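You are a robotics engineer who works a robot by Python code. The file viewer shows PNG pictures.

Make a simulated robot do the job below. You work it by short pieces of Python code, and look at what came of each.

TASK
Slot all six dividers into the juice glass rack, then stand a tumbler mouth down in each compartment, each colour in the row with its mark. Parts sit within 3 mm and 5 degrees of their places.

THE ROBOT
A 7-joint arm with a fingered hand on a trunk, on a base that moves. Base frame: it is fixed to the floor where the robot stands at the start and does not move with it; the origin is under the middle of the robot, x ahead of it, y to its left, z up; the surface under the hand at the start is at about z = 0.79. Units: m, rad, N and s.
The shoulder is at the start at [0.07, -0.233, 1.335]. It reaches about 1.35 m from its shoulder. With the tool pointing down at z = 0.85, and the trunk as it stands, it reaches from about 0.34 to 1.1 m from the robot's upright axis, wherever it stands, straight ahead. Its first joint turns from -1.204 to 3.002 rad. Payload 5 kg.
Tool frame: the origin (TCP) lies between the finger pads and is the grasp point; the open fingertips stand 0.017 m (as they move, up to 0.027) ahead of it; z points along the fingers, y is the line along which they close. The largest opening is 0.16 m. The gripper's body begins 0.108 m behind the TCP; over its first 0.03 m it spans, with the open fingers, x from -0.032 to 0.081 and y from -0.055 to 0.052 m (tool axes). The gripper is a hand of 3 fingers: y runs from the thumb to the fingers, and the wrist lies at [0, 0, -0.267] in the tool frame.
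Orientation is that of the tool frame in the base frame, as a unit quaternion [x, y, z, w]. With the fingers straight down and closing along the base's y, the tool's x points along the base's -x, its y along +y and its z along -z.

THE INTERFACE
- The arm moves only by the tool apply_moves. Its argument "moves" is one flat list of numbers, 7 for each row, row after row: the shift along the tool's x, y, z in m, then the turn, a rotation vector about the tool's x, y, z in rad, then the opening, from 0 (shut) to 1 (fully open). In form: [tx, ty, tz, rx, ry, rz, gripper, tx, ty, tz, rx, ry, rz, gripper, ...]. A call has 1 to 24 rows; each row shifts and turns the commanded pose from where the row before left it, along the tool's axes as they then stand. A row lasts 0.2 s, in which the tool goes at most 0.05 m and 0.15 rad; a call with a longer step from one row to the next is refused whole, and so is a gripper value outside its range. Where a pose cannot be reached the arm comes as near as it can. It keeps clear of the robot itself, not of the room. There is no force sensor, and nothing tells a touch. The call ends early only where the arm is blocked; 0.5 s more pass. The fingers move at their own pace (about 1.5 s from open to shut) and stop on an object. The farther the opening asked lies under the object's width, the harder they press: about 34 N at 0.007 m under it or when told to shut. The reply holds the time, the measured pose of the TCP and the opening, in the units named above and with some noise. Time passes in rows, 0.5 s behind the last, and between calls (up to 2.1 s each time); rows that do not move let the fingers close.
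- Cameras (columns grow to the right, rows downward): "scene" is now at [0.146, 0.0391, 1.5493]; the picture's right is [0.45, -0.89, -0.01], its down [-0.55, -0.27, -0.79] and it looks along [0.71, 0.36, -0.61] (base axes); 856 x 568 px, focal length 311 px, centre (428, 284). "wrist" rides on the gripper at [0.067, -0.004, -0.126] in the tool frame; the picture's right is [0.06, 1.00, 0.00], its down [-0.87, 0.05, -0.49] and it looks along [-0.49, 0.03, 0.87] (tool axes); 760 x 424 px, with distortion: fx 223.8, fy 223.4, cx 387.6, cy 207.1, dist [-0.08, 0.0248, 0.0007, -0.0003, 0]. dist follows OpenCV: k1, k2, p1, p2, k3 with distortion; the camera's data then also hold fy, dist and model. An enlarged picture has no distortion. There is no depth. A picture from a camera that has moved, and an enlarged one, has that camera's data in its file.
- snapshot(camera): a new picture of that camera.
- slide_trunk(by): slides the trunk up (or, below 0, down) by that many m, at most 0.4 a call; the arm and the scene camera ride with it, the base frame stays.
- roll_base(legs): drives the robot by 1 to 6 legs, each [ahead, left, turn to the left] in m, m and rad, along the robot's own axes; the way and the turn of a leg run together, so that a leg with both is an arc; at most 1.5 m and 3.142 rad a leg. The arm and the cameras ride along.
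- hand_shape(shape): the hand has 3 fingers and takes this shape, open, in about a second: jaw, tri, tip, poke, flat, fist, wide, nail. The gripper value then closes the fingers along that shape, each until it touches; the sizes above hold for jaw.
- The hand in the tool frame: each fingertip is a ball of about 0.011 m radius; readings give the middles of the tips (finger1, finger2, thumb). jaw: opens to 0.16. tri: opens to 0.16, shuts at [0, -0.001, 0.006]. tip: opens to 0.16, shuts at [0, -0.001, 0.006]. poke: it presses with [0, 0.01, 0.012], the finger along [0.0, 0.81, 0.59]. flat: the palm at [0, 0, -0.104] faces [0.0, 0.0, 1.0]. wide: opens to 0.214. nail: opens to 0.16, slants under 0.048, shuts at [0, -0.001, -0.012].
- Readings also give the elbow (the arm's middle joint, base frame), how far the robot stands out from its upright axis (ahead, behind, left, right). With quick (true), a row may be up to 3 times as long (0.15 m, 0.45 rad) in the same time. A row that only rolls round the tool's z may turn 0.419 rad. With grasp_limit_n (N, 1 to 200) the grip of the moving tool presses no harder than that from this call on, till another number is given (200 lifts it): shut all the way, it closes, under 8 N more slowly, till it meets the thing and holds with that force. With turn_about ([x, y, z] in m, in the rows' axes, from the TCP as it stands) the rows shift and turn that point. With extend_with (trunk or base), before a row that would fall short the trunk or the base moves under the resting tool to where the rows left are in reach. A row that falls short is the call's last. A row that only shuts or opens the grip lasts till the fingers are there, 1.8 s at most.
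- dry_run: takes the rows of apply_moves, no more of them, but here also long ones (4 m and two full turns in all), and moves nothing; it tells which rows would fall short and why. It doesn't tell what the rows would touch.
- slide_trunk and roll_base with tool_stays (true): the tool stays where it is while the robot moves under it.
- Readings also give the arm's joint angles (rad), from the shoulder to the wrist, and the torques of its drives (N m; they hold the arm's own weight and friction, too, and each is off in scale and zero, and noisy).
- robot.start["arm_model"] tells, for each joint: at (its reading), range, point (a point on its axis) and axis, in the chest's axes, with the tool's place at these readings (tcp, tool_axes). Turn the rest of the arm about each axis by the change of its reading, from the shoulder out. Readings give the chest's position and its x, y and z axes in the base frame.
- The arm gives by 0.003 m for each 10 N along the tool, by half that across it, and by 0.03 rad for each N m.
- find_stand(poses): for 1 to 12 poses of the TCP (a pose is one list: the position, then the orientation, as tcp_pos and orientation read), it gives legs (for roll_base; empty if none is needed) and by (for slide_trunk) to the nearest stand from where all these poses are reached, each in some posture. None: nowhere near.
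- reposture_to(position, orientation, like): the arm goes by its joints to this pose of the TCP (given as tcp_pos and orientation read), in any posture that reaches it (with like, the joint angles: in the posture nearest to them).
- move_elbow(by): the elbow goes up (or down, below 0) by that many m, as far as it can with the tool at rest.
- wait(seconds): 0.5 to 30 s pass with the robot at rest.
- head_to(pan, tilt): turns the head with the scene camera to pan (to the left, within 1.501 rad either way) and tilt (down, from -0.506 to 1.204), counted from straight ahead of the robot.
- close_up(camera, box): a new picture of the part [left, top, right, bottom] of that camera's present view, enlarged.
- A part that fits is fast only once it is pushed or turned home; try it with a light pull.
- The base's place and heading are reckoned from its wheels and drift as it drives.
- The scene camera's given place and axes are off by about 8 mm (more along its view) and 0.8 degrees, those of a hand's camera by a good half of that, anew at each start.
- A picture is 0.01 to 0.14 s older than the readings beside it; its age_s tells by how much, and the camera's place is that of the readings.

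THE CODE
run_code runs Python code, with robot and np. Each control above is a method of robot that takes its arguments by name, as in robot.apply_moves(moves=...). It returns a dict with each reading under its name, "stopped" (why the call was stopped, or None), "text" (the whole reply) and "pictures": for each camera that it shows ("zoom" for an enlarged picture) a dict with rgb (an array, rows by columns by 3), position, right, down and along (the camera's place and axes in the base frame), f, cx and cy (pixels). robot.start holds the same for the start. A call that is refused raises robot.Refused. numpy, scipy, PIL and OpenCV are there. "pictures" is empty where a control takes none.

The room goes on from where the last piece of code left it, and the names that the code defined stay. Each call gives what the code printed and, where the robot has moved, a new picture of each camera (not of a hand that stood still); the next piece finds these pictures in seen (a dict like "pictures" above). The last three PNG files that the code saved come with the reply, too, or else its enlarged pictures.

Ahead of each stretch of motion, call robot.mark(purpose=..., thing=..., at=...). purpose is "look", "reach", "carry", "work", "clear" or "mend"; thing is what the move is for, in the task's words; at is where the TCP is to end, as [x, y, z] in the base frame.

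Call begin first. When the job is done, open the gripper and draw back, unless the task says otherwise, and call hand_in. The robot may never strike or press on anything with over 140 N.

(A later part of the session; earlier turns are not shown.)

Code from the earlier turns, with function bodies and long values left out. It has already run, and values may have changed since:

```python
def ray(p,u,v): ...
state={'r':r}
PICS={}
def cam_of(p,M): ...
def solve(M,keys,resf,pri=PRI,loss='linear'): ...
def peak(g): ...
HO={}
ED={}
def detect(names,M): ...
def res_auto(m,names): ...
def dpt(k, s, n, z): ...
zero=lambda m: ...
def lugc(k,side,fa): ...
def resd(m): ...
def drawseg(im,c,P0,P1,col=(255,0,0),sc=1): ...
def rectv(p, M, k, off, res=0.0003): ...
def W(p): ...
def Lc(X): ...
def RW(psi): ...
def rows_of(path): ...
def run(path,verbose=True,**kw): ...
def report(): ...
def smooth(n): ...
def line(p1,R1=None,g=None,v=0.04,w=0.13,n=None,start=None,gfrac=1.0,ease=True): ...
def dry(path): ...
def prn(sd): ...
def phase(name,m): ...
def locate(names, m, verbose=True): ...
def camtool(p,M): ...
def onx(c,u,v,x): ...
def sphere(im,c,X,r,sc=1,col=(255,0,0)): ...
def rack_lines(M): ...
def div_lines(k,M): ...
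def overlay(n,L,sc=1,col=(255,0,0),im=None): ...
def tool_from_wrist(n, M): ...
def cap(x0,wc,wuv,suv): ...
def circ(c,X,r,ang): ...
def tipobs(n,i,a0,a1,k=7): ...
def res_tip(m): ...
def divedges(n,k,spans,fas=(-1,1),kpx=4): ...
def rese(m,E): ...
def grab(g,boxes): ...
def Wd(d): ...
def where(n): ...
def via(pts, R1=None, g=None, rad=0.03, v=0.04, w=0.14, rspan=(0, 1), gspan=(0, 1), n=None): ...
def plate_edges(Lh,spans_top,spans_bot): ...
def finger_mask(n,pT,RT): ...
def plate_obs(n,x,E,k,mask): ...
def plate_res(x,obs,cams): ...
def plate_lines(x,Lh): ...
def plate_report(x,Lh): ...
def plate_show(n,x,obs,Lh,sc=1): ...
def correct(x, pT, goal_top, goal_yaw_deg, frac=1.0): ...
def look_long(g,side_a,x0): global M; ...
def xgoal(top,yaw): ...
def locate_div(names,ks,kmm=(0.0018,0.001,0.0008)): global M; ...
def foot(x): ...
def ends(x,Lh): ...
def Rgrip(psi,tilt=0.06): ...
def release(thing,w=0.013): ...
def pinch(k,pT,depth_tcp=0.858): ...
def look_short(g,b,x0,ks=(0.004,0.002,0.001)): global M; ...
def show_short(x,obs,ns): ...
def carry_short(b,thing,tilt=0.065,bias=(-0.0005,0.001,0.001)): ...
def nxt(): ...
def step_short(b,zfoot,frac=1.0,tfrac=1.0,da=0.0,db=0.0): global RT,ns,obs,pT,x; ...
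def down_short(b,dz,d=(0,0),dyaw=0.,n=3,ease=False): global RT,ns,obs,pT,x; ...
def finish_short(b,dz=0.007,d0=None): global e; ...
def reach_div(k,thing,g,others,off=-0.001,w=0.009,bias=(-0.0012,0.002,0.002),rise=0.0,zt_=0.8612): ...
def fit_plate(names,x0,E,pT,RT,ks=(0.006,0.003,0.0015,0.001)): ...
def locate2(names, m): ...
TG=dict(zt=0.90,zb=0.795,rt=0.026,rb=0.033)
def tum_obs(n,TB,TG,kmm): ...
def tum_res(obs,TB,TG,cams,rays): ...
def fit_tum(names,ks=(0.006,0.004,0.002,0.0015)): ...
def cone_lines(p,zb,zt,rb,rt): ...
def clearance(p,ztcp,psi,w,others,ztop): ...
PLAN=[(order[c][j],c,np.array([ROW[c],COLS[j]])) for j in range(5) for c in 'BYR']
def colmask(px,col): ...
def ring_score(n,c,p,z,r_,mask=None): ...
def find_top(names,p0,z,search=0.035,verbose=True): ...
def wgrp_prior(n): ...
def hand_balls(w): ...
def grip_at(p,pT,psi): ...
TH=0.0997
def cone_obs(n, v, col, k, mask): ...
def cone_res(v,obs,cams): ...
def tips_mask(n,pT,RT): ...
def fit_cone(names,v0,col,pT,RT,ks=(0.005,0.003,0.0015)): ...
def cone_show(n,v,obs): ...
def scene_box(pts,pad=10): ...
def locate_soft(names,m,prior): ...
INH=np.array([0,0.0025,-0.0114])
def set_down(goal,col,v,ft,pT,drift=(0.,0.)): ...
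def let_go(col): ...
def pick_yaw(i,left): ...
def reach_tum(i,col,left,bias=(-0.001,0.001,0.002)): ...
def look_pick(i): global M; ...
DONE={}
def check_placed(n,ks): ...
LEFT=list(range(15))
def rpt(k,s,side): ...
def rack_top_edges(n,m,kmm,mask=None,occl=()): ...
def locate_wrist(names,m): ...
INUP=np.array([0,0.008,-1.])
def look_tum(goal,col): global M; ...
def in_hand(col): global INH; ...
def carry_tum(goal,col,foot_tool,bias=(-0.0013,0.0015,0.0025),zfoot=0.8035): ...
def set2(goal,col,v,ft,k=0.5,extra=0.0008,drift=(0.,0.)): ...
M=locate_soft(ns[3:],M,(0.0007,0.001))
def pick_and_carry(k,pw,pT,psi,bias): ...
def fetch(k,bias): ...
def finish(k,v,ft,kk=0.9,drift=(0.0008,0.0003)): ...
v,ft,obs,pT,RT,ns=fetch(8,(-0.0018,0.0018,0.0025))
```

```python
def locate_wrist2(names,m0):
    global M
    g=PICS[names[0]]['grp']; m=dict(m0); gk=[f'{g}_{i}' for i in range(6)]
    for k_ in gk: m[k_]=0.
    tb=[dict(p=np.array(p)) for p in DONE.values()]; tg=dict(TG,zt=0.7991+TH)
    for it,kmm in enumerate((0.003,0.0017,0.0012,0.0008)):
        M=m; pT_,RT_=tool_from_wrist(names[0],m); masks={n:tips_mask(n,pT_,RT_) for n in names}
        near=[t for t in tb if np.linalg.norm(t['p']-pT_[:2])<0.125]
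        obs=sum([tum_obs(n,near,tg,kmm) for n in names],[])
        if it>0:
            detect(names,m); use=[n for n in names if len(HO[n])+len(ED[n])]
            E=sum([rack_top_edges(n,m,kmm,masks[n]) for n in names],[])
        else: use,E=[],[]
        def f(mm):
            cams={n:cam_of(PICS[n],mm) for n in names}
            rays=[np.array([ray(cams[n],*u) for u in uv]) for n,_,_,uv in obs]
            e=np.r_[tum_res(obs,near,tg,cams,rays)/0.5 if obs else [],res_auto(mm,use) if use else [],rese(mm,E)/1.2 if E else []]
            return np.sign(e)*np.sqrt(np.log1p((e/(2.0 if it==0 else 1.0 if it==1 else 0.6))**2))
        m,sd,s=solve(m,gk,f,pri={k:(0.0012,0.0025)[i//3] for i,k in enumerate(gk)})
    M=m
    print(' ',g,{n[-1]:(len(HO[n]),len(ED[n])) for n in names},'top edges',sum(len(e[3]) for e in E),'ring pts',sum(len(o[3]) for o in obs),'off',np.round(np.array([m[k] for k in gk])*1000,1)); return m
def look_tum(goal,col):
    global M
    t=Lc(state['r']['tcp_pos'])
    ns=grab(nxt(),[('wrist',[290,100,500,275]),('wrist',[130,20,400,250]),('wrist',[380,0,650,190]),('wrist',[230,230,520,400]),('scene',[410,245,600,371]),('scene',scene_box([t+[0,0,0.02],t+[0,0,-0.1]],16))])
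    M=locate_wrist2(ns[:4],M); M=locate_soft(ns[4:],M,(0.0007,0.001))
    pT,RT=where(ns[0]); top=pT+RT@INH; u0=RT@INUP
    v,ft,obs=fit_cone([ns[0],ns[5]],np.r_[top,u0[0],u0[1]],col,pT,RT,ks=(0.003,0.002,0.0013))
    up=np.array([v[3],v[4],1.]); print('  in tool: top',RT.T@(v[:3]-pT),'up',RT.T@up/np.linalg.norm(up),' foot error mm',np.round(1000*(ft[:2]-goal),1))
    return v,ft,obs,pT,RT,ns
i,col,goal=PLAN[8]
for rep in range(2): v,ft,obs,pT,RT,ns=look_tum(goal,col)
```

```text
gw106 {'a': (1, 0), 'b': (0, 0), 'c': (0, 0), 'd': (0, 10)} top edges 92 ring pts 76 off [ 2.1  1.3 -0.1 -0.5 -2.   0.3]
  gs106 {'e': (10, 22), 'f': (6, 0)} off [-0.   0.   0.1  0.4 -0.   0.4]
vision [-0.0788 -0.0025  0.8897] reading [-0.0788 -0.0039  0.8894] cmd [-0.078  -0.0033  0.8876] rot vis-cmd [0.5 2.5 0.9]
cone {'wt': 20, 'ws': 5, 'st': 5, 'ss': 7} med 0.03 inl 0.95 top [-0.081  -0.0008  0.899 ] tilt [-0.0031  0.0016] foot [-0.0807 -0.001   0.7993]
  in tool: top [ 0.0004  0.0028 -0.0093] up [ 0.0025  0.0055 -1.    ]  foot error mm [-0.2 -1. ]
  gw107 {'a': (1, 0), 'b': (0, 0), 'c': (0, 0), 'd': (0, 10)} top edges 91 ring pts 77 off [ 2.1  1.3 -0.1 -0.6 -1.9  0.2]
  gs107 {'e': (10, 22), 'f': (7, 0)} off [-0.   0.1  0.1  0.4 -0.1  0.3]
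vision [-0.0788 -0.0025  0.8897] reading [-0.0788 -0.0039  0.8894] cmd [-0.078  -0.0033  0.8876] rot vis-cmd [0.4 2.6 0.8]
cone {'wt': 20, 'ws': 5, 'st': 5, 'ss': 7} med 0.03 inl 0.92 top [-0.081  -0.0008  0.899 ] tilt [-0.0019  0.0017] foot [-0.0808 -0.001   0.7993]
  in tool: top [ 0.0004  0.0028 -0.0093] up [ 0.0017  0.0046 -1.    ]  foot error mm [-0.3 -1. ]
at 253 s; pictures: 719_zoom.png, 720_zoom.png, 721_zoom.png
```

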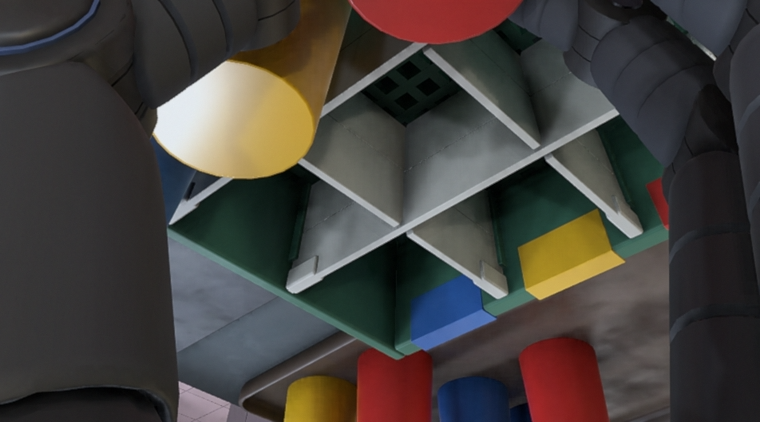

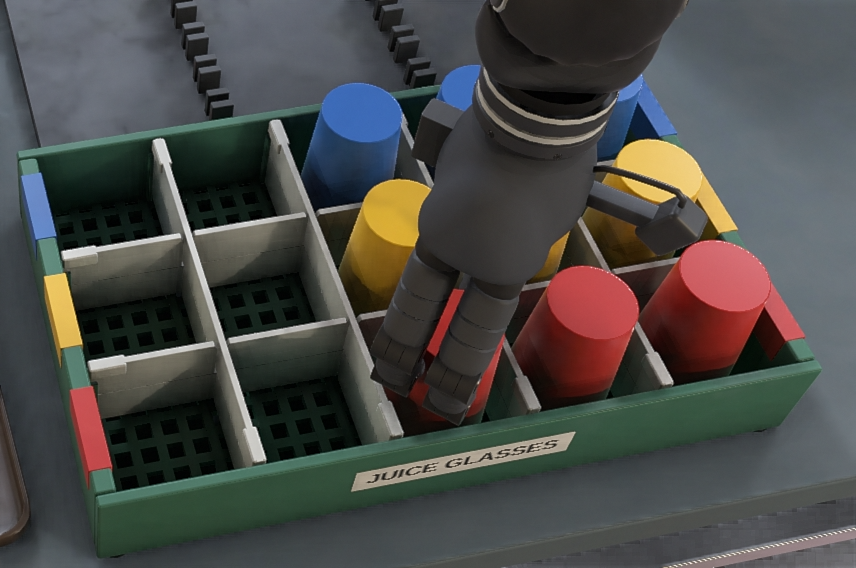

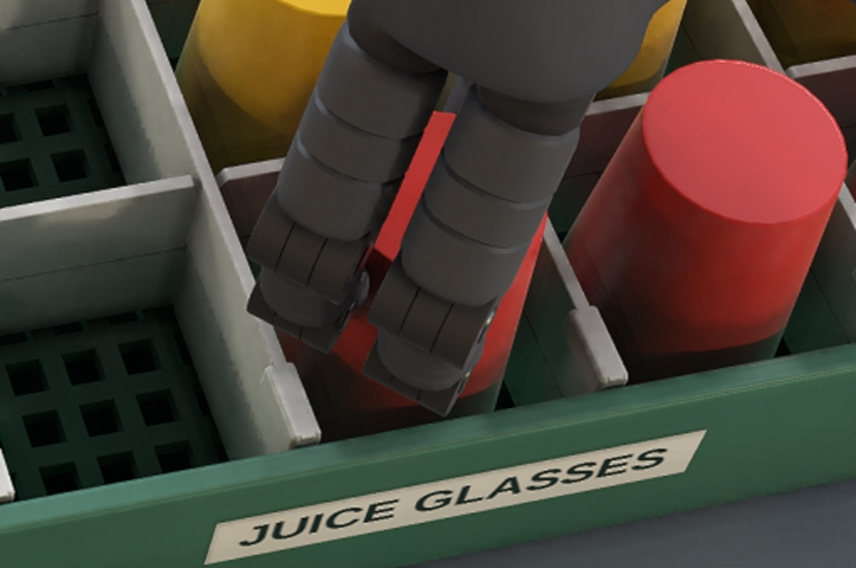

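```python
let_go(col); LEFT.remove(i); DONE[8]=0.5*(v[:2]+ft[:2])
v,ft,obs,pT,RT,ns=fetch(9,(-0.0020,0.0018,0.0015))
```

```text
reach 3 B yaw -130 clear 14 rows 19
t 258.1 tcp(rack) [0.207  0.4907 0.9292] meas-cmd mm [-2.2  1.1  2.2] rot mrad [-3.9 -1.1 -4.4] w 0.0676 
  tips [[0.0149, 0.0438, 0.0051], [-0.015, 0.0436, 0.0062], [0.0003, -0.046, 0.005]] 
  q [1.773, -0.012, -1.983, 1.398, -1.197, 0.262, 0.548] tau [40.82, 3.54, 14.55, -3.4, 0.08, 0.14, -0.62] chest [0.0698, 0.2387, 1.3327]
  gs108 {'c': (14, 20)} off [0.1 0.2 0.1 0.3 0.1 0.3]
top at [0.2068 0.4939] moved mm [0.3 1.9] inliers 23 / 24
vision [0.2076 0.4917 0.9308] reading [0.207  0.4907 0.9292] cmd [0.2093 0.4896 0.927 ] rot vis-cmd [-2.4 -2.1 -0.9]
  placed 6 B error mm [ 0.6 -0.3] inliers 23
  placed 7 Y error mm [0.7 0.2] inliers 22
  placed 8 R error mm [ 0.3 -1.2] inliers 21
t 261.2 tcp(rack) [0.2076 0.492  0.8824] meas-cmd mm [-2.7  1.6  2.2] rot mrad [-1.4 -2.5 -4.4] w 0.0413 
  tips [[0.0146, 0.0322, 0.0054], [-0.015, 0.0312, 0.0063], [-0.0004, -0.0322, 0.0043]] 
  q [1.717, -0.024, -2.005, 1.368, -1.169, 0.22, 0.538] tau [40.69, 3.32, 14.73, -3.55, -0.02, 0.13, -0.73] chest [0.0697, 0.2388, 1.3327]
cone {'wt': 20, 'wb': 6, 'ws': 15} med 0.09 inl 1.0 top [0.2073 0.493  0.8942] tilt [-0.004  -0.0014] foot [0.2077 0.4931 0.7945]
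  gripped: top [ 0.0015  0.0008 -0.0121] up [ 0.002  -0.0011 -1.    ]
rows 22
t 266.2 tcp(rack) [0.0807 0.0795 0.8933] meas-cmd mm [-3.4  1.   2.7] rot mrad [ 4.3 -1.   3.5] w 0.0412 
  tips [[0.0146, 0.0322, 0.0054], [-0.015, 0.0312, 0.0063], [-0.0004, -0.0322, 0.0043]] 
  q [1.85, 0.723, -2.147, 2.039, -1.131, 0.012, 0.471] tau [33.6, -4.36, 14.19, -1.24, -0.01, 0.11, -0.75] chest [0.0686, 0.2343, 1.335]
  gw110 {'a': (9, 0), 'b': (4, 0), 'c': (2, 3), 'd': (0, 1)} top edges 68 ring pts 43 off [ 0.7  1.1  0.1 -2.5  1.1  0.7]
  gs110 {'e': (12, 21), 'f': (1, 3)} off [0.1 0.  0.4 0.5 0.2 0.3]
vision [0.081  0.0797 0.8943] reading [0.0807 0.0795 0.8933] cmd [0.0841 0.0786 0.8906] rot vis-cmd [ 3.3 -0.1  5.4]
cone {'wt': 19, 'ws': 11, 'st': 12, 'ss': 9} med 0.09 inl 0.96 top [0.0788 0.079  0.9072] tilt [-0.0021  0.0016] foot [0.079  0.0788 0.8075]
  in tool: top [ 0.0021  0.0011 -0.0129] up [-0.0021  0.0049 -1.    ]  foot error mm [-1.5 -1.2]
at 266 s; pictures: scene, wrist, 733_zoom.png, 734_zoom.png, 735_zoom.png
```

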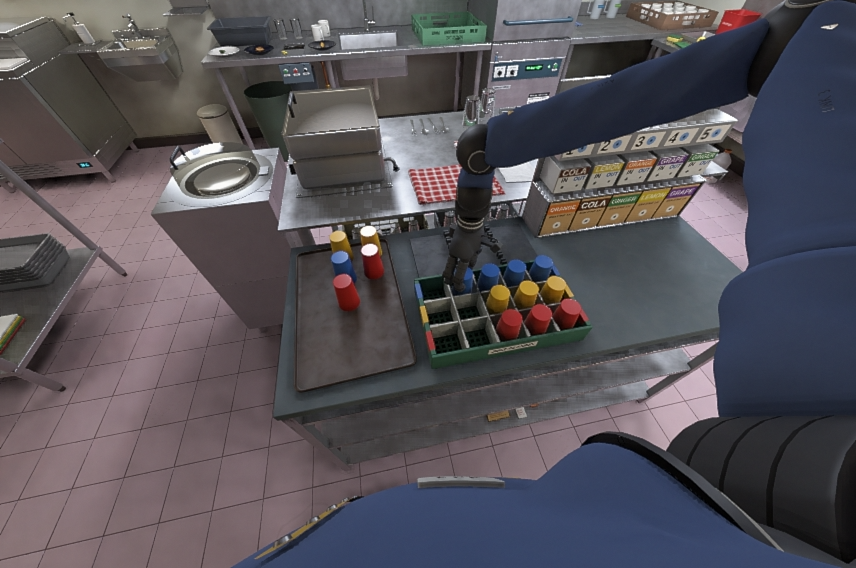

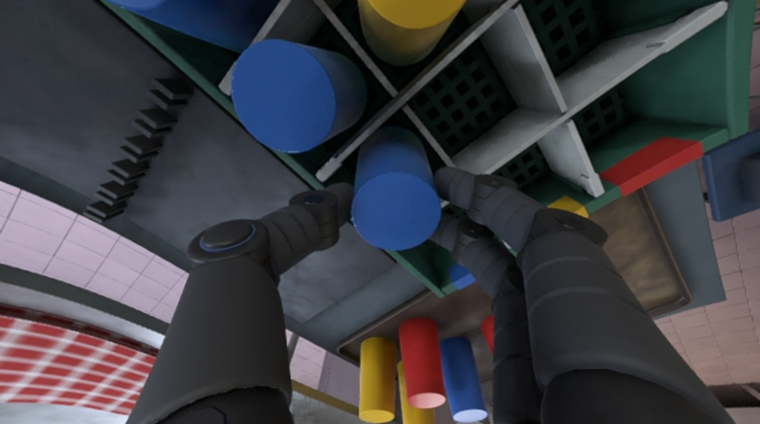

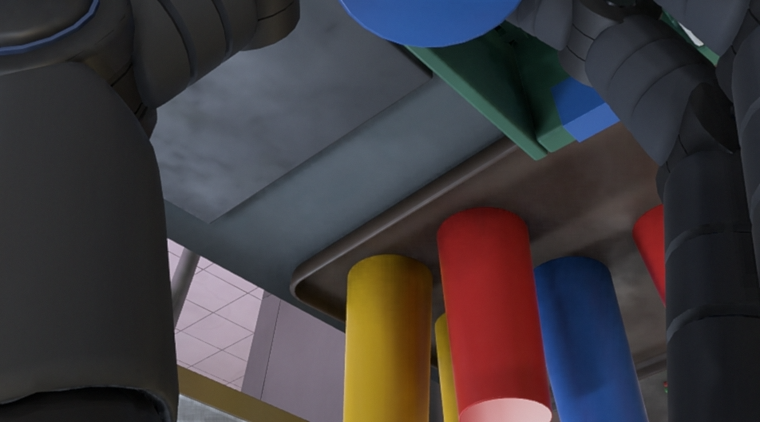

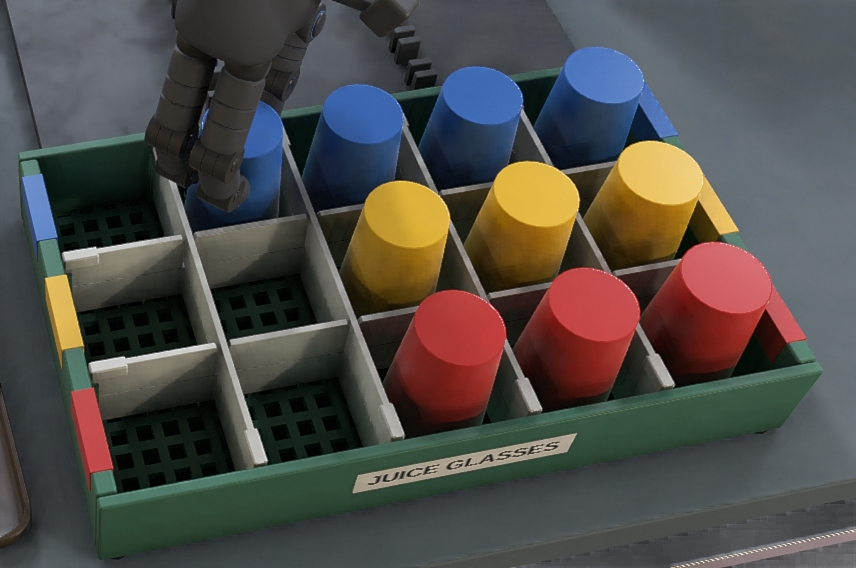

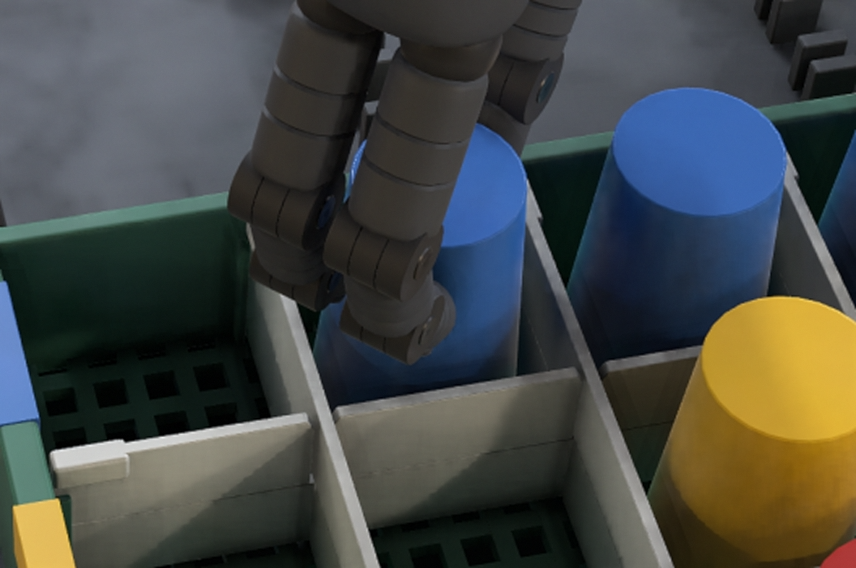

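```python
finish(9,v,ft,drift=(0.0007,0.0))
v,ft,obs,pT,RT,ns=fetch(10,(-0.0020,0.0018,0.0025))
```

```text
t 266.9 tcp(rack) [0.0825 0.0817 0.8849] meas-cmd mm [-2.5  2.1  3.5] rot mrad [ 4.4 -1.   6.3] w 0.0414 
  tips [[0.0146, 0.0322, 0.0054], [-0.015, 0.0312, 0.0063], [-0.0004, -0.0322, 0.0043]] 
  q [1.834, 0.716, -2.147, 2.028, -1.124, 0.003, 0.468] tau [31.04, -4.46, 13.23, -1.44, 0.04, 0.14, -0.79] chest [0.0684, 0.2344, 1.3352]
  gw111 {'a': (6, 0), 'b': (2, 0), 'c': (1, 3), 'd': (0, 1)} top edges 53 ring pts 37 off [ 0.6 -0.1  1.1 -3.4 -0.7  0.5]
  gs111 {'e': (11, 21), 'f': (1, 4)} off [ 0.1 -0.   0.4  0.6  0.3  0.3]
vision [0.0828 0.0822 0.8859] reading [0.0825 0.0817 0.8849] cmd [0.085  0.0796 0.8814] rot vis-cmd [ 3.  -0.9  5.8]
cone {'wt': 16, 'ws': 9, 'st': 11, 'ss': 6} med 0.1 inl 0.93 top [0.0806 0.0813 0.8995] tilt [0.0034 0.0039] foot [0.0802 0.0809 0.7998]
  in tool: top [ 0.0022  0.001  -0.0135] up [-0.0079  0.0018 -1.    ]  foot error mm [-0.3  0.9]
reach 1 Y yaw -135 clear 14 rows 15
t 271.6 tcp(rack) [0.3106 0.4189 0.9275] meas-cmd mm [-6.9  3.3  0.5] rot mrad [-0.  -0.   3.5] w 0.068 
  tips [[0.0142, 0.0447, 0.0062], [-0.0149, 0.0442, 0.0062], [0.0, -0.0457, 0.0048]] 
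  q [1.756, 0.016, -2.051, 1.175, -1.196, 0.347, 0.391] tau [43.29, 3.25, 14.07, -3.69, 0.02, 0.17, -0.65] chest [0.0691, 0.2383, 1.3362]
  gs112 {'c': (15, 22)} off [0.1 0.1 0.1 0.3 0.1 0.4]
top at [0.3145 0.4196] moved mm [-0.5  1.5] inliers 22 / 24
vision [0.3107 0.4197 0.9289] reading [0.3106 0.4189 0.9275] cmd [0.3175 0.4156 0.927 ] rot vis-cmd [-0.8 -0.5  4.6]
  placed 7 Y error mm [0.7 0.2] inliers 22
  placed 8 R error mm [ 0.3 -1.2] inliers 21
  placed 9 B error mm [0.6 1. ] inliers 22
t 273.9 tcp(rack) [0.3195 0.4169 0.8834] meas-cmd mm [-3.3  2.9  1.3] rot mrad [-0.  -0.   3.5] w 0.0432 
  tips [[0.0144, 0.0313, 0.0055], [-0.0152, 0.0323, 0.0056], [0.0002, -0.0331, 0.0056]] 
  q [1.705, 0.002, -2.08, 1.129, -1.155, 0.328, 0.377] tau [43.67, 1.85, 13.51, -4.56, -0.03, 0.07, -0.72] chest [0.069, 0.2386, 1.3366]
cone {'wt': 19, 'wb': 4, 'ws': 15} med 0.03 inl 1.0 top [0.3164 0.4179 0.8958] tilt [-0.0047 -0.0042] foot [0.3169 0.4183 0.7961]
  gripped: top [ 0.0007  0.0022 -0.0117] up [ 0.006   0.0009 -1.    ]
rows 23
t 279.1 tcp(rack) [0.0028 0.0763 0.892 ] meas-cmd mm [-1.  -0.6  2. ] rot mrad [-0.  -0.   3.5] w 0.0432 
  tips [[0.0144, 0.0313, 0.0055], [-0.0152, 0.0323, 0.0056], [-0.0004, -0.033, 0.0042]] 
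  q [1.833, 0.78, -2.129, 2.213, -1.166, -0.072, 0.579] tau [31.18, -4.9, 14.41, -0.07, 0.12, 0.12, -0.67] chest [0.069, 0.2332, 1.3374]
  gw114 {'a': (1, 0), 'b': (0, 0), 'c': (1, 0), 'd': (0, 6)} top edges 69 ring pts 88 off [-0.6  0.1  0.1 -0.9  0.5 -0.7]
  gs114 {'e': (9, 22), 'f': (1, 0)} off [0.1 0.2 0.2 0.3 0.2 0.3]
vision [0.0025 0.0774 0.8918] reading [0.0028 0.0763 0.892 ] cmd [0.0038 0.0769 0.89  ] rot vis-cmd [-1.3  0.5  3.5]
cone {'wt': 20, 'ws': 8, 'st': 11, 'ss': 7} med 0.07 inl 0.96 top [0.0003 0.0788 0.9037] tilt [-0.002   0.0048] foot [0.0005 0.0783 0.804 ]
  in tool: top [ 0.0005  0.0025 -0.0119] up [-0.0008  0.0042 -1.    ]  foot error mm [ 0.5 -1.7]
at 279 s; pictures: scene, wrist, 755_zoom.png, 756_zoom.png, 757_zoom.png
```

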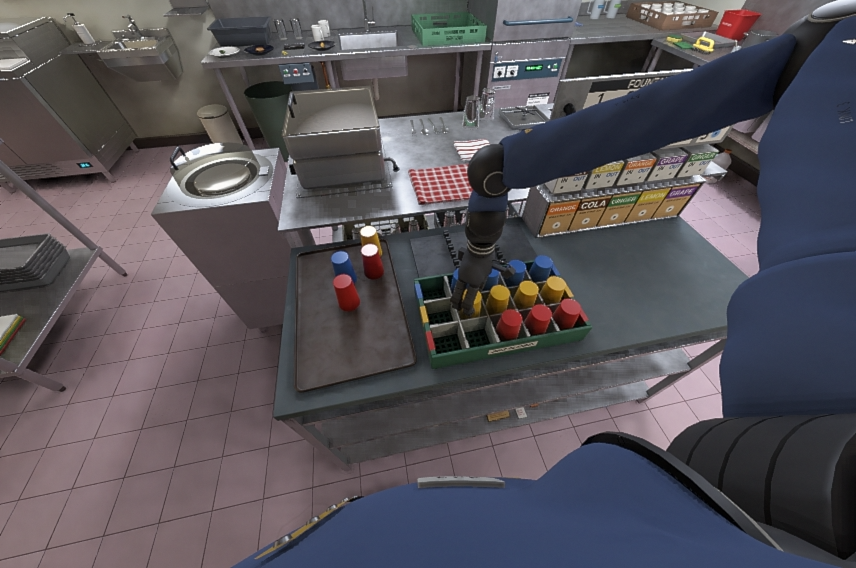

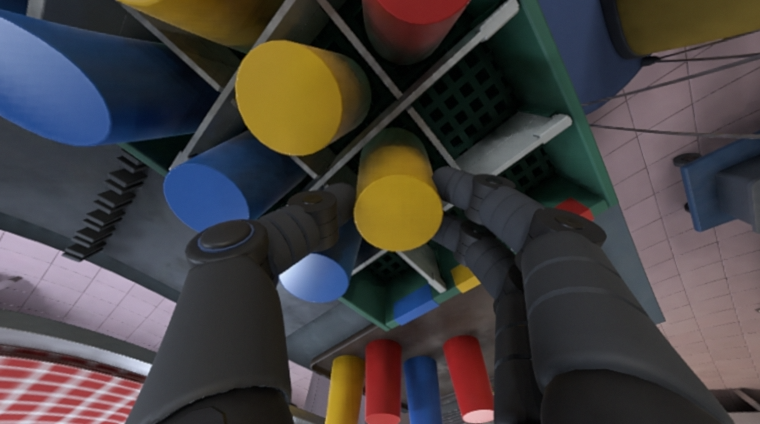

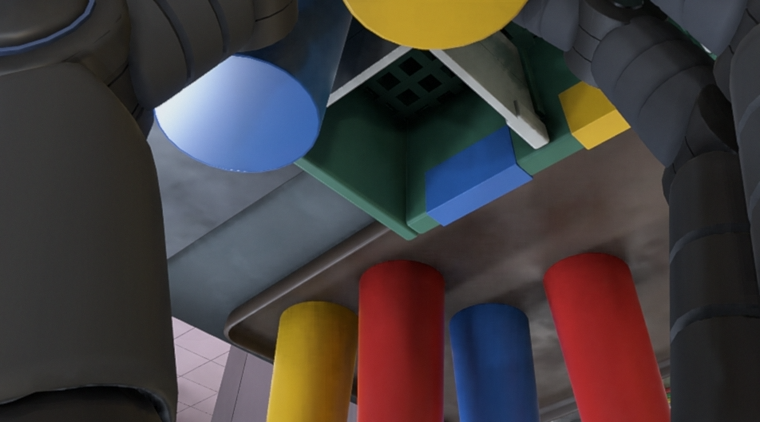

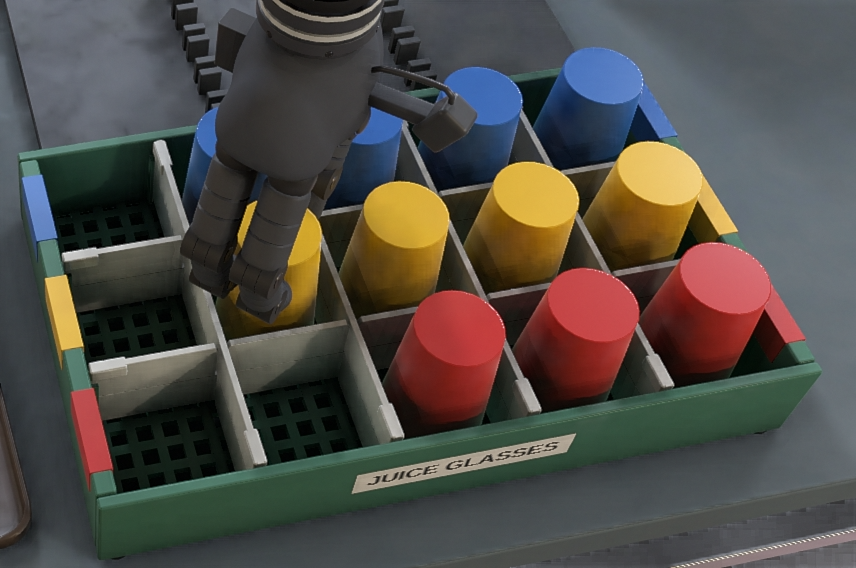

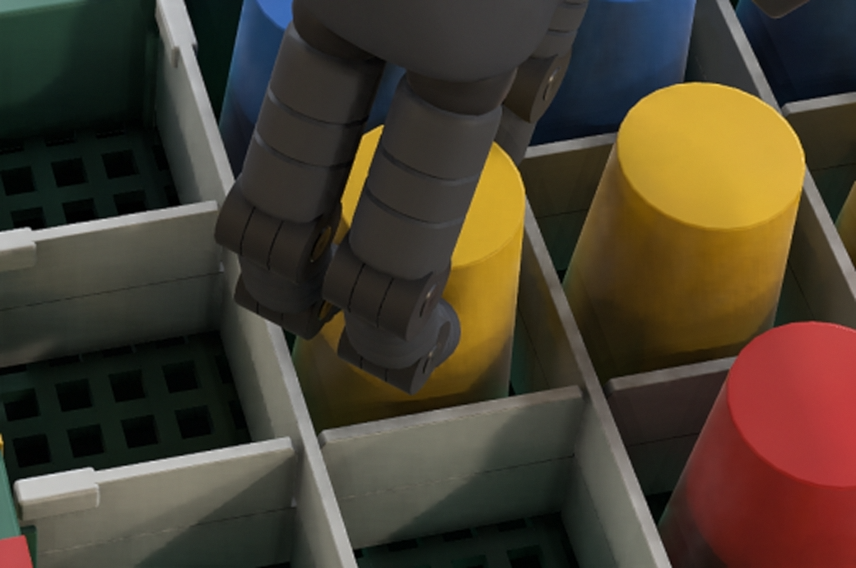

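```python
finish(10,v,ft,drift=(0.0003,0.0004))
v,ft,obs,pT,RT,ns=fetch(11,(-0.0008,0.0008,0.0020))
```

```text
t 279.8 tcp(rack) [0.0006 0.0788 0.8856] meas-cmd mm [-2.6  1.   1.3] rot mrad [-0.  -0.   3.5] w 0.0433 
  tips [[0.0144, 0.0313, 0.0055], [-0.0152, 0.0323, 0.0056], [-0.0004, -0.033, 0.0042]] 
  q [1.824, 0.777, -2.129, 2.211, -1.162, -0.08, 0.579] tau [29.83, -5.67, 12.55, 0.12, -0.16, 0.3, -0.62] chest [0.0688, 0.2333, 1.3375]
  gw115 {'a': (1, 0), 'b': (1, 0), 'c': (1, 0), 'd': (0, 6)} top edges 73 ring pts 76 off [ 0.4  0.8  0.6 -1.3  1.3  0.3]
  gs115 {'e': (10, 21), 'f': (1, 1)} off [0.4 0.2 0.4 0.4 0.5 0.3]
vision [0.0021 0.0791 0.8872] reading [0.0006 0.0788 0.8856] cmd [0.0032 0.0778 0.8843] rot vis-cmd [-0.   0.2  3.8]
cone {'wt': 19, 'ws': 7, 'st': 12, 'ss': 7} med 0.06 inl 0.93 top [-0.      0.0805  0.8993] tilt [-0.0014  0.0006] foot [0.0001 0.0804 0.7996]
  in tool: top [ 0.0005  0.0025 -0.0122] up [ 0.0007  0.0015 -1.    ]  foot error mm [0.1 0.4]
reach 7 R yaw -135 clear 14 rows 13
t 284.1 tcp(rack) [0.1278 0.4076 0.9266] meas-cmd mm [-2.5  1.4 -0.4] rot mrad [-0.  -0.   3.5] w 0.068 
  tips [[0.0148, 0.0439, 0.0067], [-0.0148, 0.0442, 0.0064], [-0.0005, -0.0467, 0.004]] 
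  q [1.785, 0.168, -1.962, 1.73, -1.19, 0.15, 0.761] tau [38.87, 2.54, 15.65, -2.33, 0.09, 0.16, -0.57] chest [0.0694, 0.2365, 1.336]
  gs116 {'c': (8, 21)} off [0.1 0.  0.2 0.4 0.3 0.4]
top at [0.1281 0.4083] moved mm [ 0.3 -0.5] inliers 16 / 24
vision [0.1277 0.4075 0.9253] reading [0.1278 0.4076 0.9266] cmd [0.1303 0.4062 0.927 ] rot vis-cmd [0.1 2.  2. ]
  placed 8 R error mm [ 0.3 -1.2] inliers 21
  placed 9 B error mm [0.6 1.1] inliers 21
  placed 10 Y error mm [0.6 0.5] inliers 22
t 286.9 tcp(rack) [0.1288 0.407  0.8867] meas-cmd mm [-3.4  1.7  1. ] rot mrad [-0.  -0.   3.5] w 0.0432 
  tips [[0.0148, 0.0303, 0.0057], [-0.0155, 0.0311, 0.0063], [0.0004, -0.0337, 0.0039]] 
  q [1.744, 0.159, -1.995, 1.705, -1.159, 0.113, 0.747] tau [38.63, 1.48, 15.65, -2.51, -0.11, 0.23, -0.68] chest [0.0687, 0.2381, 1.3349]
cone {'wt': 21, 'wb': 11, 'ws': 16} med 0.07 inl 0.98 top [0.1282 0.4081 0.8954] tilt [-0.0048  0.0055] foot [0.1287 0.4075 0.7957]
  gripped: top [-0.0007  0.0014 -0.0085] up [-0.0014  0.007  -1.    ]
rows 20
t 291.4 tcp(rack) [-0.0818  0.0797  0.893 ] meas-cmd mm [-2.4  1.7 -0.7] rot mrad [-0.  -0.   3.5] w 0.0422 
  tips [[0.0148, 0.0303, 0.0057], [-0.0155, 0.0311, 0.0063], [0.0002, -0.0332, 0.0057]] 
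  q [1.831, 0.812, -2.131, 2.398, -1.19, -0.147, 0.723] tau [27.59, -6.32, 12.23, 1.09, -0.02, 0.24, -0.72] chest [0.068, 0.2341, 1.3331]
  gw118 {'a': (1, 0), 'b': (0, 0), 'c': (0, 0), 'd': (1, 11)} top edges 69 ring pts 75 off [ 0.2  0.1 -0.5 -0.8 -0.1  0.8]
  gs118 {'e': (1, 22), 'f': (9, 0)} off [ 0.1  0.3 -0.   0.1 -0.   0.5]
vision [-0.082   0.0795  0.8941] reading [-0.0818  0.0797  0.893 ] cmd [-0.0794  0.078   0.8937] rot vis-cmd [-0.8  0.   4.4]
cone {'wt': 17, 'ws': 6, 'st': 8, 'ss': 7} med 0.08 inl 0.92 top [-0.0826  0.0809  0.9027] tilt [0.0028 0.0044] foot [-0.0828  0.0805  0.803 ]
  in tool: top [-0.0006  0.0014 -0.0085] up [-0.0045  0.0005 -1.    ]  foot error mm [-2.3  0.5]
at 291 s; pictures: scene, wrist, 777_zoom.png, 778_zoom.png, 779_zoom.png
```

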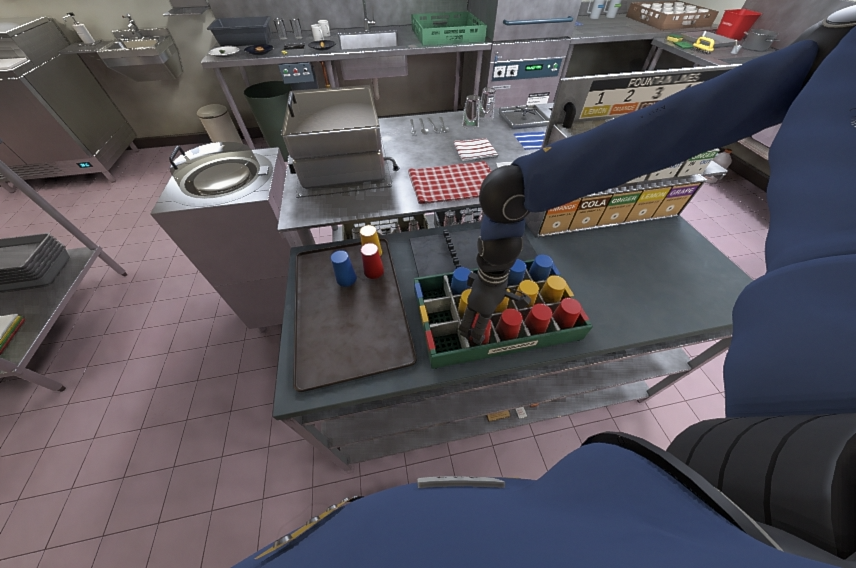

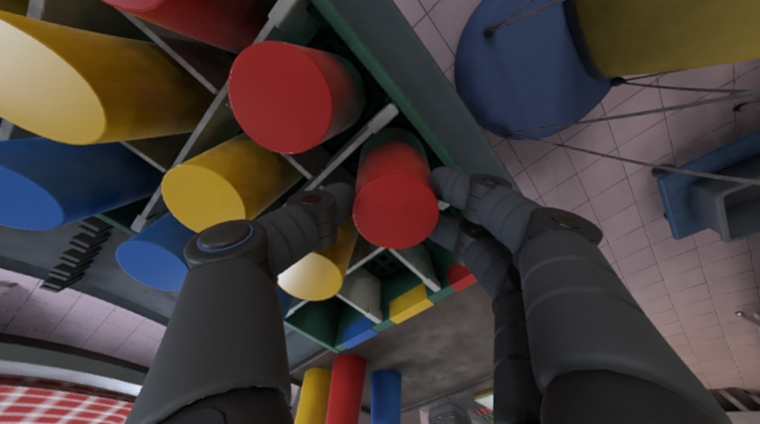

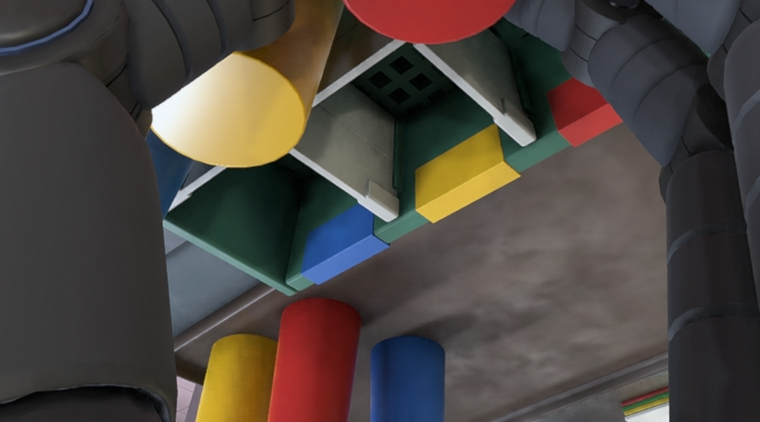

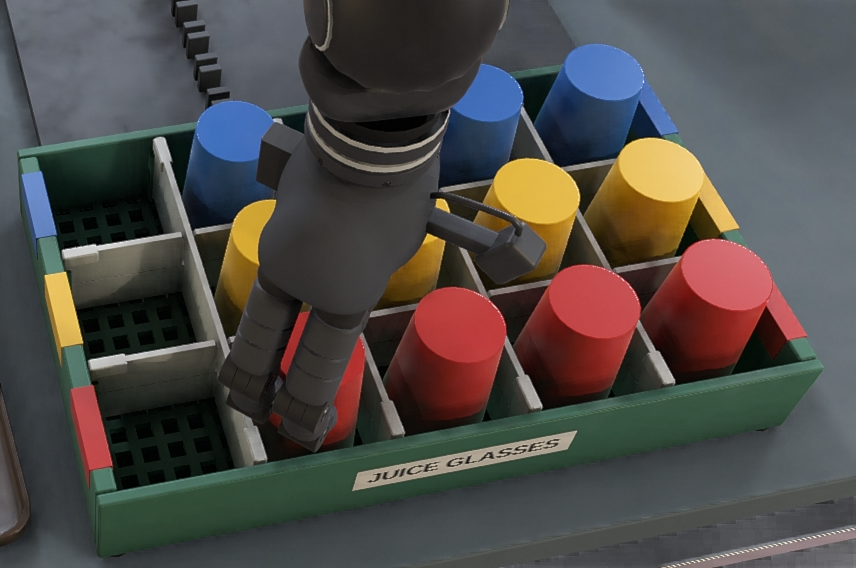

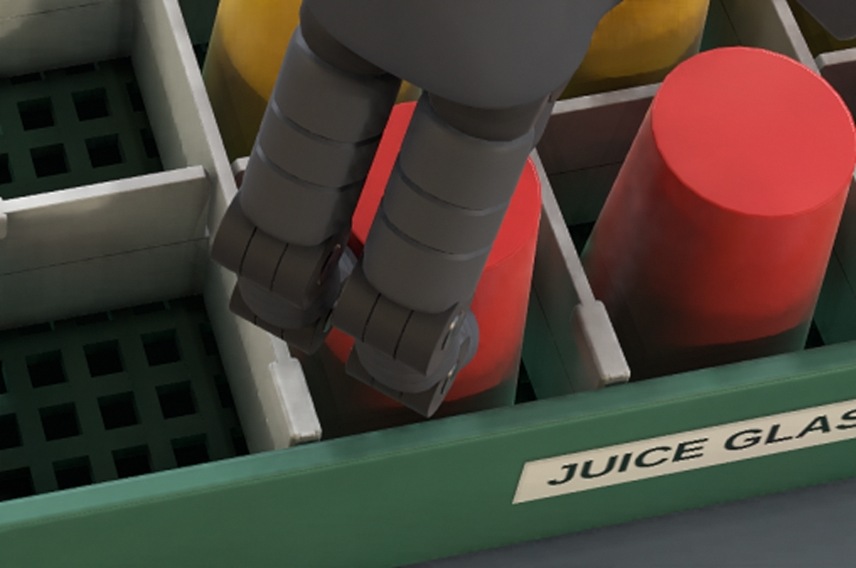

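```python
finish(11,v,ft,drift=(0.0006,0.0))
v,ft,obs,pT,RT,ns=fetch(12,(-0.0025,0.0012,0.0015))
```

```text
t 292.1 tcp(rack) [-0.0799  0.0805  0.8894] meas-cmd mm [-1.8  3.2  0.4] rot mrad [-0.  -0.   3.5] w 0.0422 
  tips [[0.0148, 0.0303, 0.0057], [-0.0155, 0.0311, 0.0063], [0.0002, -0.0332, 0.0057]] 
  q [1.824, 0.812, -2.133, 2.393, -1.189, -0.154, 0.716] tau [28.2, -5.86, 12.7, 0.58, 0.0, 0.06, -0.74] chest [0.0677, 0.2342, 1.3331]
  gw119 {'a': (0, 0), 'b': (0, 0), 'c': (0, 0), 'd': (0, 11)} top edges 63 ring pts 78 off [0.3 0.7 0.1 0.1 0.3 0.9]
  gs119 {'e': (1, 21), 'f': (9, 0)} off [-0.   0.2  0.1  0.3 -0.1  0.4]
vision [-0.0806  0.0788  0.8906] reading [-0.0799  0.0805  0.8894] cmd [-0.078   0.0773  0.889 ] rot vis-cmd [-0.4 -1.7  4.6]
cone {'wt': 18, 'ws': 6, 'st': 9, 'ss': 7} med 0.05 inl 0.9 top [-0.0813  0.0802  0.8993] tilt [-0.0049  0.0015] foot [-0.0808  0.08    0.7996]
  in tool: top [-0.0006  0.0014 -0.0087] up [ 0.0014  0.0031 -1.    ]  foot error mm [-0.3  0. ]
reach 4 B yaw -135 clear 14 rows 16
t 297.0 tcp(rack) [0.2212 0.4137 0.9278] meas-cmd mm [-2.9  2.9  0.8] rot mrad [-0.  -0.   3.5] w 0.0674 
  tips [[0.0141, 0.0444, 0.0062], [-0.0154, 0.0437, 0.0053], [-0.0004, -0.0464, 0.0045]] 
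  q [1.782, 0.11, -2.0, 1.475, -1.187, 0.243, 0.579] tau [40.65, 2.85, 15.14, -3.6, 0.01, 0.12, -0.67] chest [0.0695, 0.2375, 1.3341]
  gs120 {'c': (0, 21)} off [0.1 0.1 0.2 0.5 0.2 0.2]
top at [0.2207 0.414 ] moved mm [-0.8  0.6] inliers 20 / 24
vision [0.2202 0.414  0.9284] reading [0.2212 0.4137 0.9278] cmd [0.224  0.4108 0.927 ] rot vis-cmd [-2.3  2.   4.5]
  placed 9 B error mm [0.5 1. ] inliers 20
  placed 10 Y error mm [0.5 0.5] inliers 21
  placed 11 R error mm [0.  0.1] inliers 19
t 299.7 tcp(rack) [0.2225 0.4126 0.8835] meas-cmd mm [-3.6  3.5  0.9] rot mrad [-0.  -0.   3.5] w 0.0436 
  tips [[0.0152, 0.0317, 0.0061], [-0.0148, 0.0314, 0.0062], [0.0008, -0.0336, 0.0036]] 
  q [1.728, 0.098, -2.03, 1.447, -1.148, 0.202, 0.569] tau [42.5, 2.43, 14.91, -3.15, -0.01, 0.13, -0.62] chest [0.0701, 0.2367, 1.3374]
cone {'wt': 21, 'wb': 11, 'ws': 16} med 0.06 inl 0.98 top [0.2205 0.4146 0.8954] tilt [-0.0039  0.0021] foot [0.2209 0.4144 0.7957]
  gripped: top [ 0.0002  0.0025 -0.0114] up [ 0.0013  0.0049 -1.    ]
rows 18
t 303.7 tcp(rack) [0.0829 0.1607 0.8925] meas-cmd mm [-1.8  2.9  1.2] rot mrad [-0.  -0.   3.5] w 0.043 
  tips [[0.0152, 0.0317, 0.0061], [-0.0148, 0.0314, 0.0062], [0.0008, -0.0336, 0.0036]] 
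  q [1.803, 0.59, -2.075, 2.018, -1.155, 0.012, 0.593] tau [35.34, -2.57, 14.42, -1.39, 0.15, 0.18, -0.67] chest [0.0689, 0.2346, 1.3347]
  gw122 {'a': (1, 3), 'b': (0, 0), 'c': (0, 8), 'd': (0, 0)} top edges 42 ring pts 40 off [ 0.7  0.3  0.1 -0.7  2.4  0.4]
  gs122 {'e': (4, 18), 'f': (0, 5)} off [ 0.2 -0.1  0.6  0.7  0.4  0.4]
vision [0.0826 0.1607 0.8927] reading [0.0829 0.1607 0.8925] cmd [0.0847 0.1577 0.8913] rot vis-cmd [-0.6  3.7  5.3]
cone {'wt': 20, 'ws': 11, 'st': 9, 'ss': 10} med 0.07 inl 0.9 top [0.0805 0.162  0.9043] tilt [-0.0134 -0.0054] foot [0.0819 0.1626 0.8046]
  in tool: top [ 0.0006  0.0024 -0.0116] up [ 0.0163  0.0079 -0.9998]  foot error mm [1.4 2.1]
at 304 s; pictures: scene, wrist, 799_zoom.png, 800_zoom.png, 801_zoom.png
```

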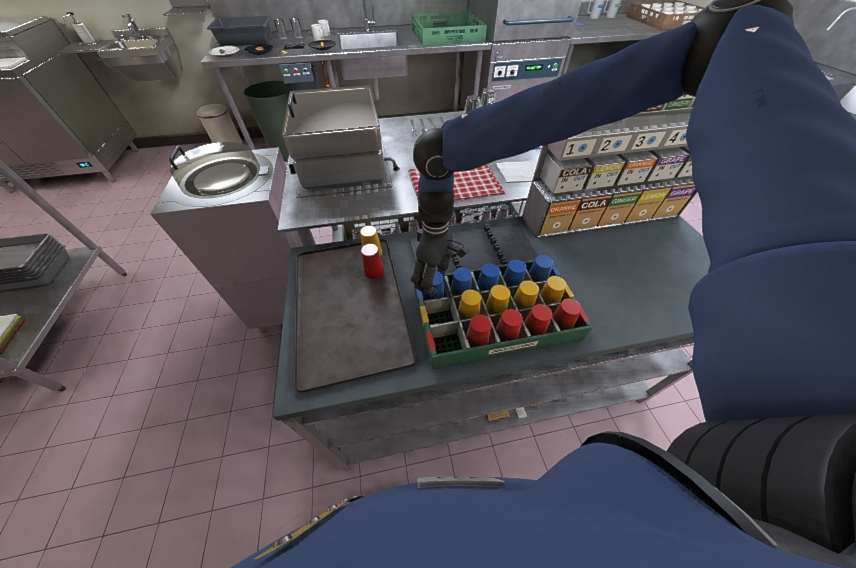

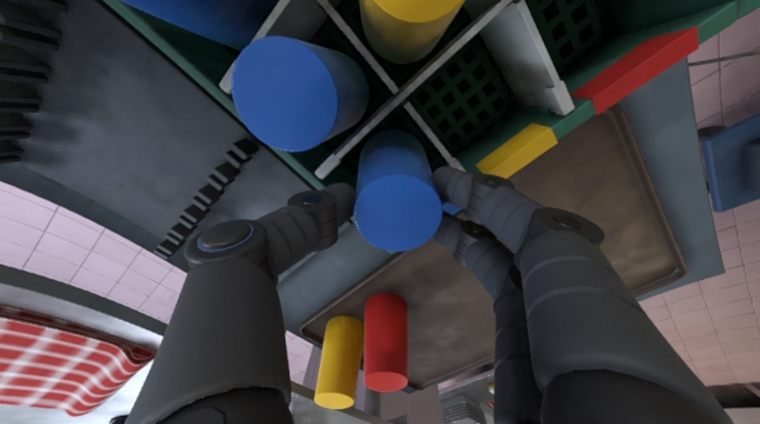

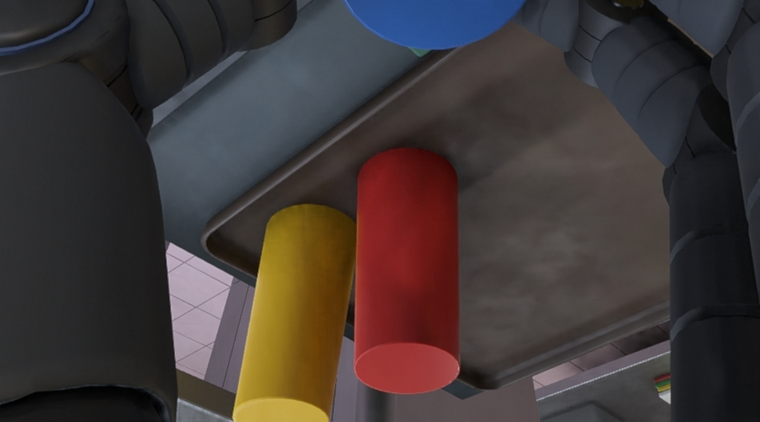

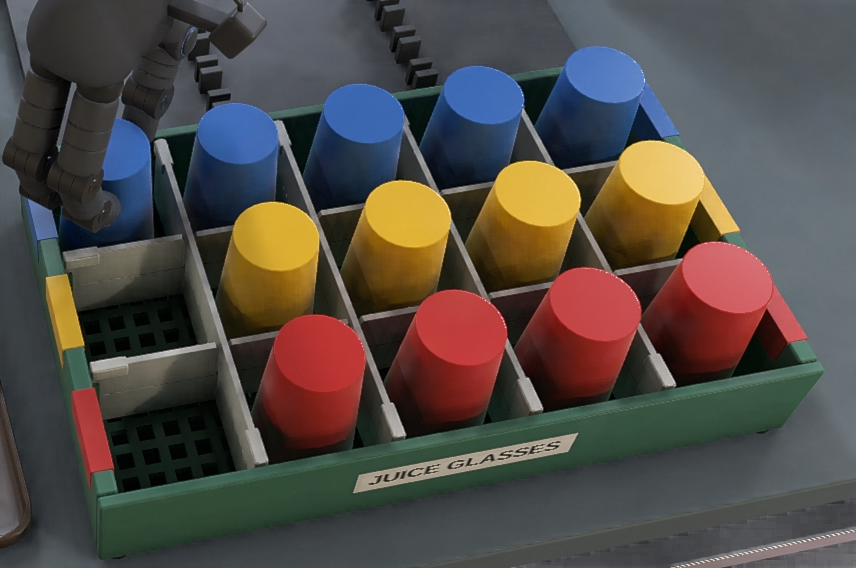

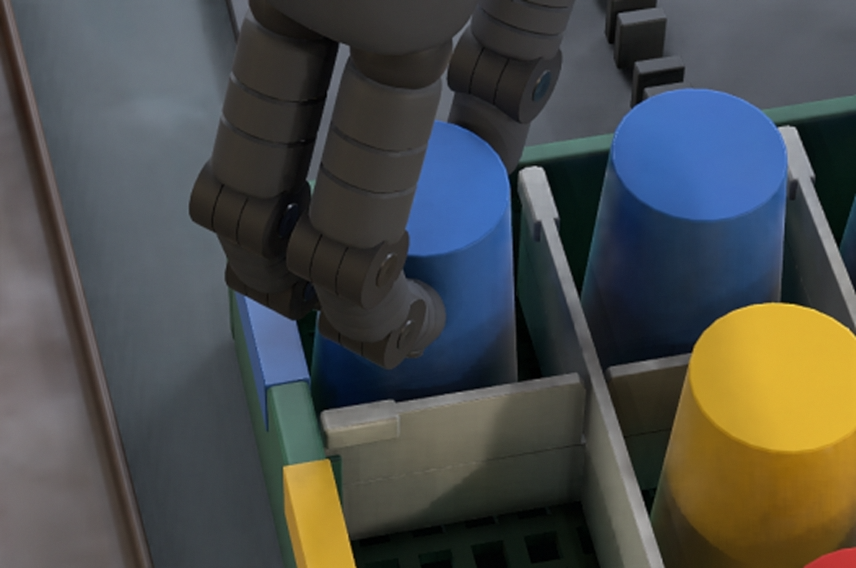

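```python
finish(12,v,ft,drift=(0.0004,0.0))
v,ft,obs,pT,RT,ns=fetch(13,(-0.0018,0.0015,0.0012))
```

```text
t 304.4 tcp(rack) [0.0822 0.159  0.8877] meas-cmd mm [-1.7  2.8  2.7] rot mrad [-0.  -0.   3.5] w 0.043 
  tips [[0.0152, 0.0317, 0.0061], [-0.0148, 0.0314, 0.0062], [0.0008, -0.0336, 0.0036]] 
  q [1.796, 0.593, -2.079, 2.016, -1.152, 0.005, 0.588] tau [35.31, -3.0, 14.64, -0.06, -0.25, 0.33, -0.63] chest [0.0688, 0.2345, 1.3347]
  gw123 {'a': (0, 4), 'b': (1, 1), 'c': (0, 8), 'd': (0, 0)} top edges 33 ring pts 41 off [ 0.6  0.2 -0.1 -1.8  2.5  0.4]
  gs123 {'e': (4, 18), 'f': (0, 5)} off [0.2 0.2 0.6 0.5 0.5 0.3]
vision [0.0825 0.1584 0.8877] reading [0.0822 0.159  0.8877] cmd [0.0839 0.1562 0.885 ] rot vis-cmd [-1.1  2.   5.2]
cone {'wt': 19, 'ws': 8, 'st': 9, 'ss': 9} med 0.06 inl 0.98 top [0.0807 0.1597 0.8995] tilt [-0.0045 -0.001 ] foot [0.0812 0.1598 0.7998]
  in tool: top [ 0.0004  0.0022 -0.0117] up [ 0.0061  0.0032 -1.    ]  foot error mm [ 0.7 -0.7]
reach 2 Y yaw -145 clear 14 rows 11
t 308.2 tcp(rack) [0.319  0.3211 0.929 ] meas-cmd mm [-2.8  1.6  2. ] rot mrad [-2.3  1.7 -1.1] w 0.0677 
  tips [[0.0158, 0.0433, 0.0056], [-0.015, 0.0439, 0.0056], [-0.0001, -0.0461, 0.0053]] 
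  q [1.761, 0.168, -2.042, 1.271, -1.203, 0.302, 0.504] tau [43.06, 1.13, 14.28, -4.18, -0.02, 0.17, -0.72] chest [0.07, 0.2379, 1.3361]
  gs124 {'c': (0, 21)} off [0.1 0.2 0.3 0.5 0.1 0.2]
top at [0.3192 0.3227] moved mm [-0.4  0.4] inliers 23 / 23
vision [0.3186 0.3221 0.9287] reading [0.319  0.3211 0.929 ] cmd [0.3219 0.3195 0.927 ] rot vis-cmd [-1.1  0.5  2.2]
  placed 10 Y error mm [0.5 0.5] inliers 22
  placed 11 R error mm [0.  0.2] inliers 18
  placed 12 B error mm [ 0.3 -1.2] inliers 24
t 310.7 tcp(rack) [0.323  0.3206 0.8834] meas-cmd mm [-0.7  2.3  1.1] rot mrad [-0.  -0.   0.7] w 0.0425 
  tips [[0.0153, 0.0312, 0.0055], [-0.0152, 0.0317, 0.006], [-0.0002, -0.0331, 0.0051]] 
  q [1.705, 0.159, -2.054, 1.237, -1.169, 0.265, 0.49] tau [42.94, 0.76, 14.08, -4.28, 0.02, 0.27, -0.76] chest [0.0696, 0.2382, 1.336]
cone {'wt': 20, 'wb': 11, 'ws': 15} med 0.04 inl 1.0 top [0.3208 0.3223 0.8945] tilt [-0.0017 -0.0002] foot [0.321  0.3224 0.7948]
  gripped: top [-0.0002  0.0014 -0.0117] up [ 0.      0.0013 -1.    ]
rows 20
t 315.2 tcp(rack) [-0.0011  0.1609  0.8909] meas-cmd mm [-3.8  2.9 -0.4] rot mrad [-1.9 -0.5  3.5] w 0.0425 
  tips [[0.0153, 0.0312, 0.0055], [-0.0152, 0.0317, 0.006], [0.0004, -0.0325, 0.0051]] 
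  q [1.82, 0.616, -2.1, 2.208, -1.148, -0.058, 0.738] tau [32.69, -2.38, 14.26, -0.02, 0.01, 0.05, -0.72] chest [0.0687, 0.2355, 1.3339]
  gw126 {'a': (0, 6), 'b': (0, 1), 'c': (0, 4), 'd': (0, 3)} top edges 40 ring pts 84 off [ 0.  -0.3 -0.3 -0.3  1.3  1.4]
  gs126 {'e': (0, 17), 'f': (0, 5)} off [0.1 0.2 0.3 0.4 0.3 0.1]
vision [-0.0012  0.1598  0.8922] reading [-0.0011  0.1609  0.8909] cmd [0.0026 0.1579 0.8913] rot vis-cmd [-0.8  3.2  5.2]
cone {'wt': 21, 'ws': 8, 'st': 11, 'ss': 11} med 0.07 inl 0.96 top [-0.0018  0.161   0.9043] tilt [0.0138 0.0073] foot [-0.0031  0.1602  0.8046]
  in tool: top [-0.0005  0.0012 -0.0121] up [-0.0121 -0.003  -0.9999]  foot error mm [-3.1 -0.3]
at 315 s; pictures: scene, wrist, 821_zoom.png, 822_zoom.png, 823_zoom.png
```

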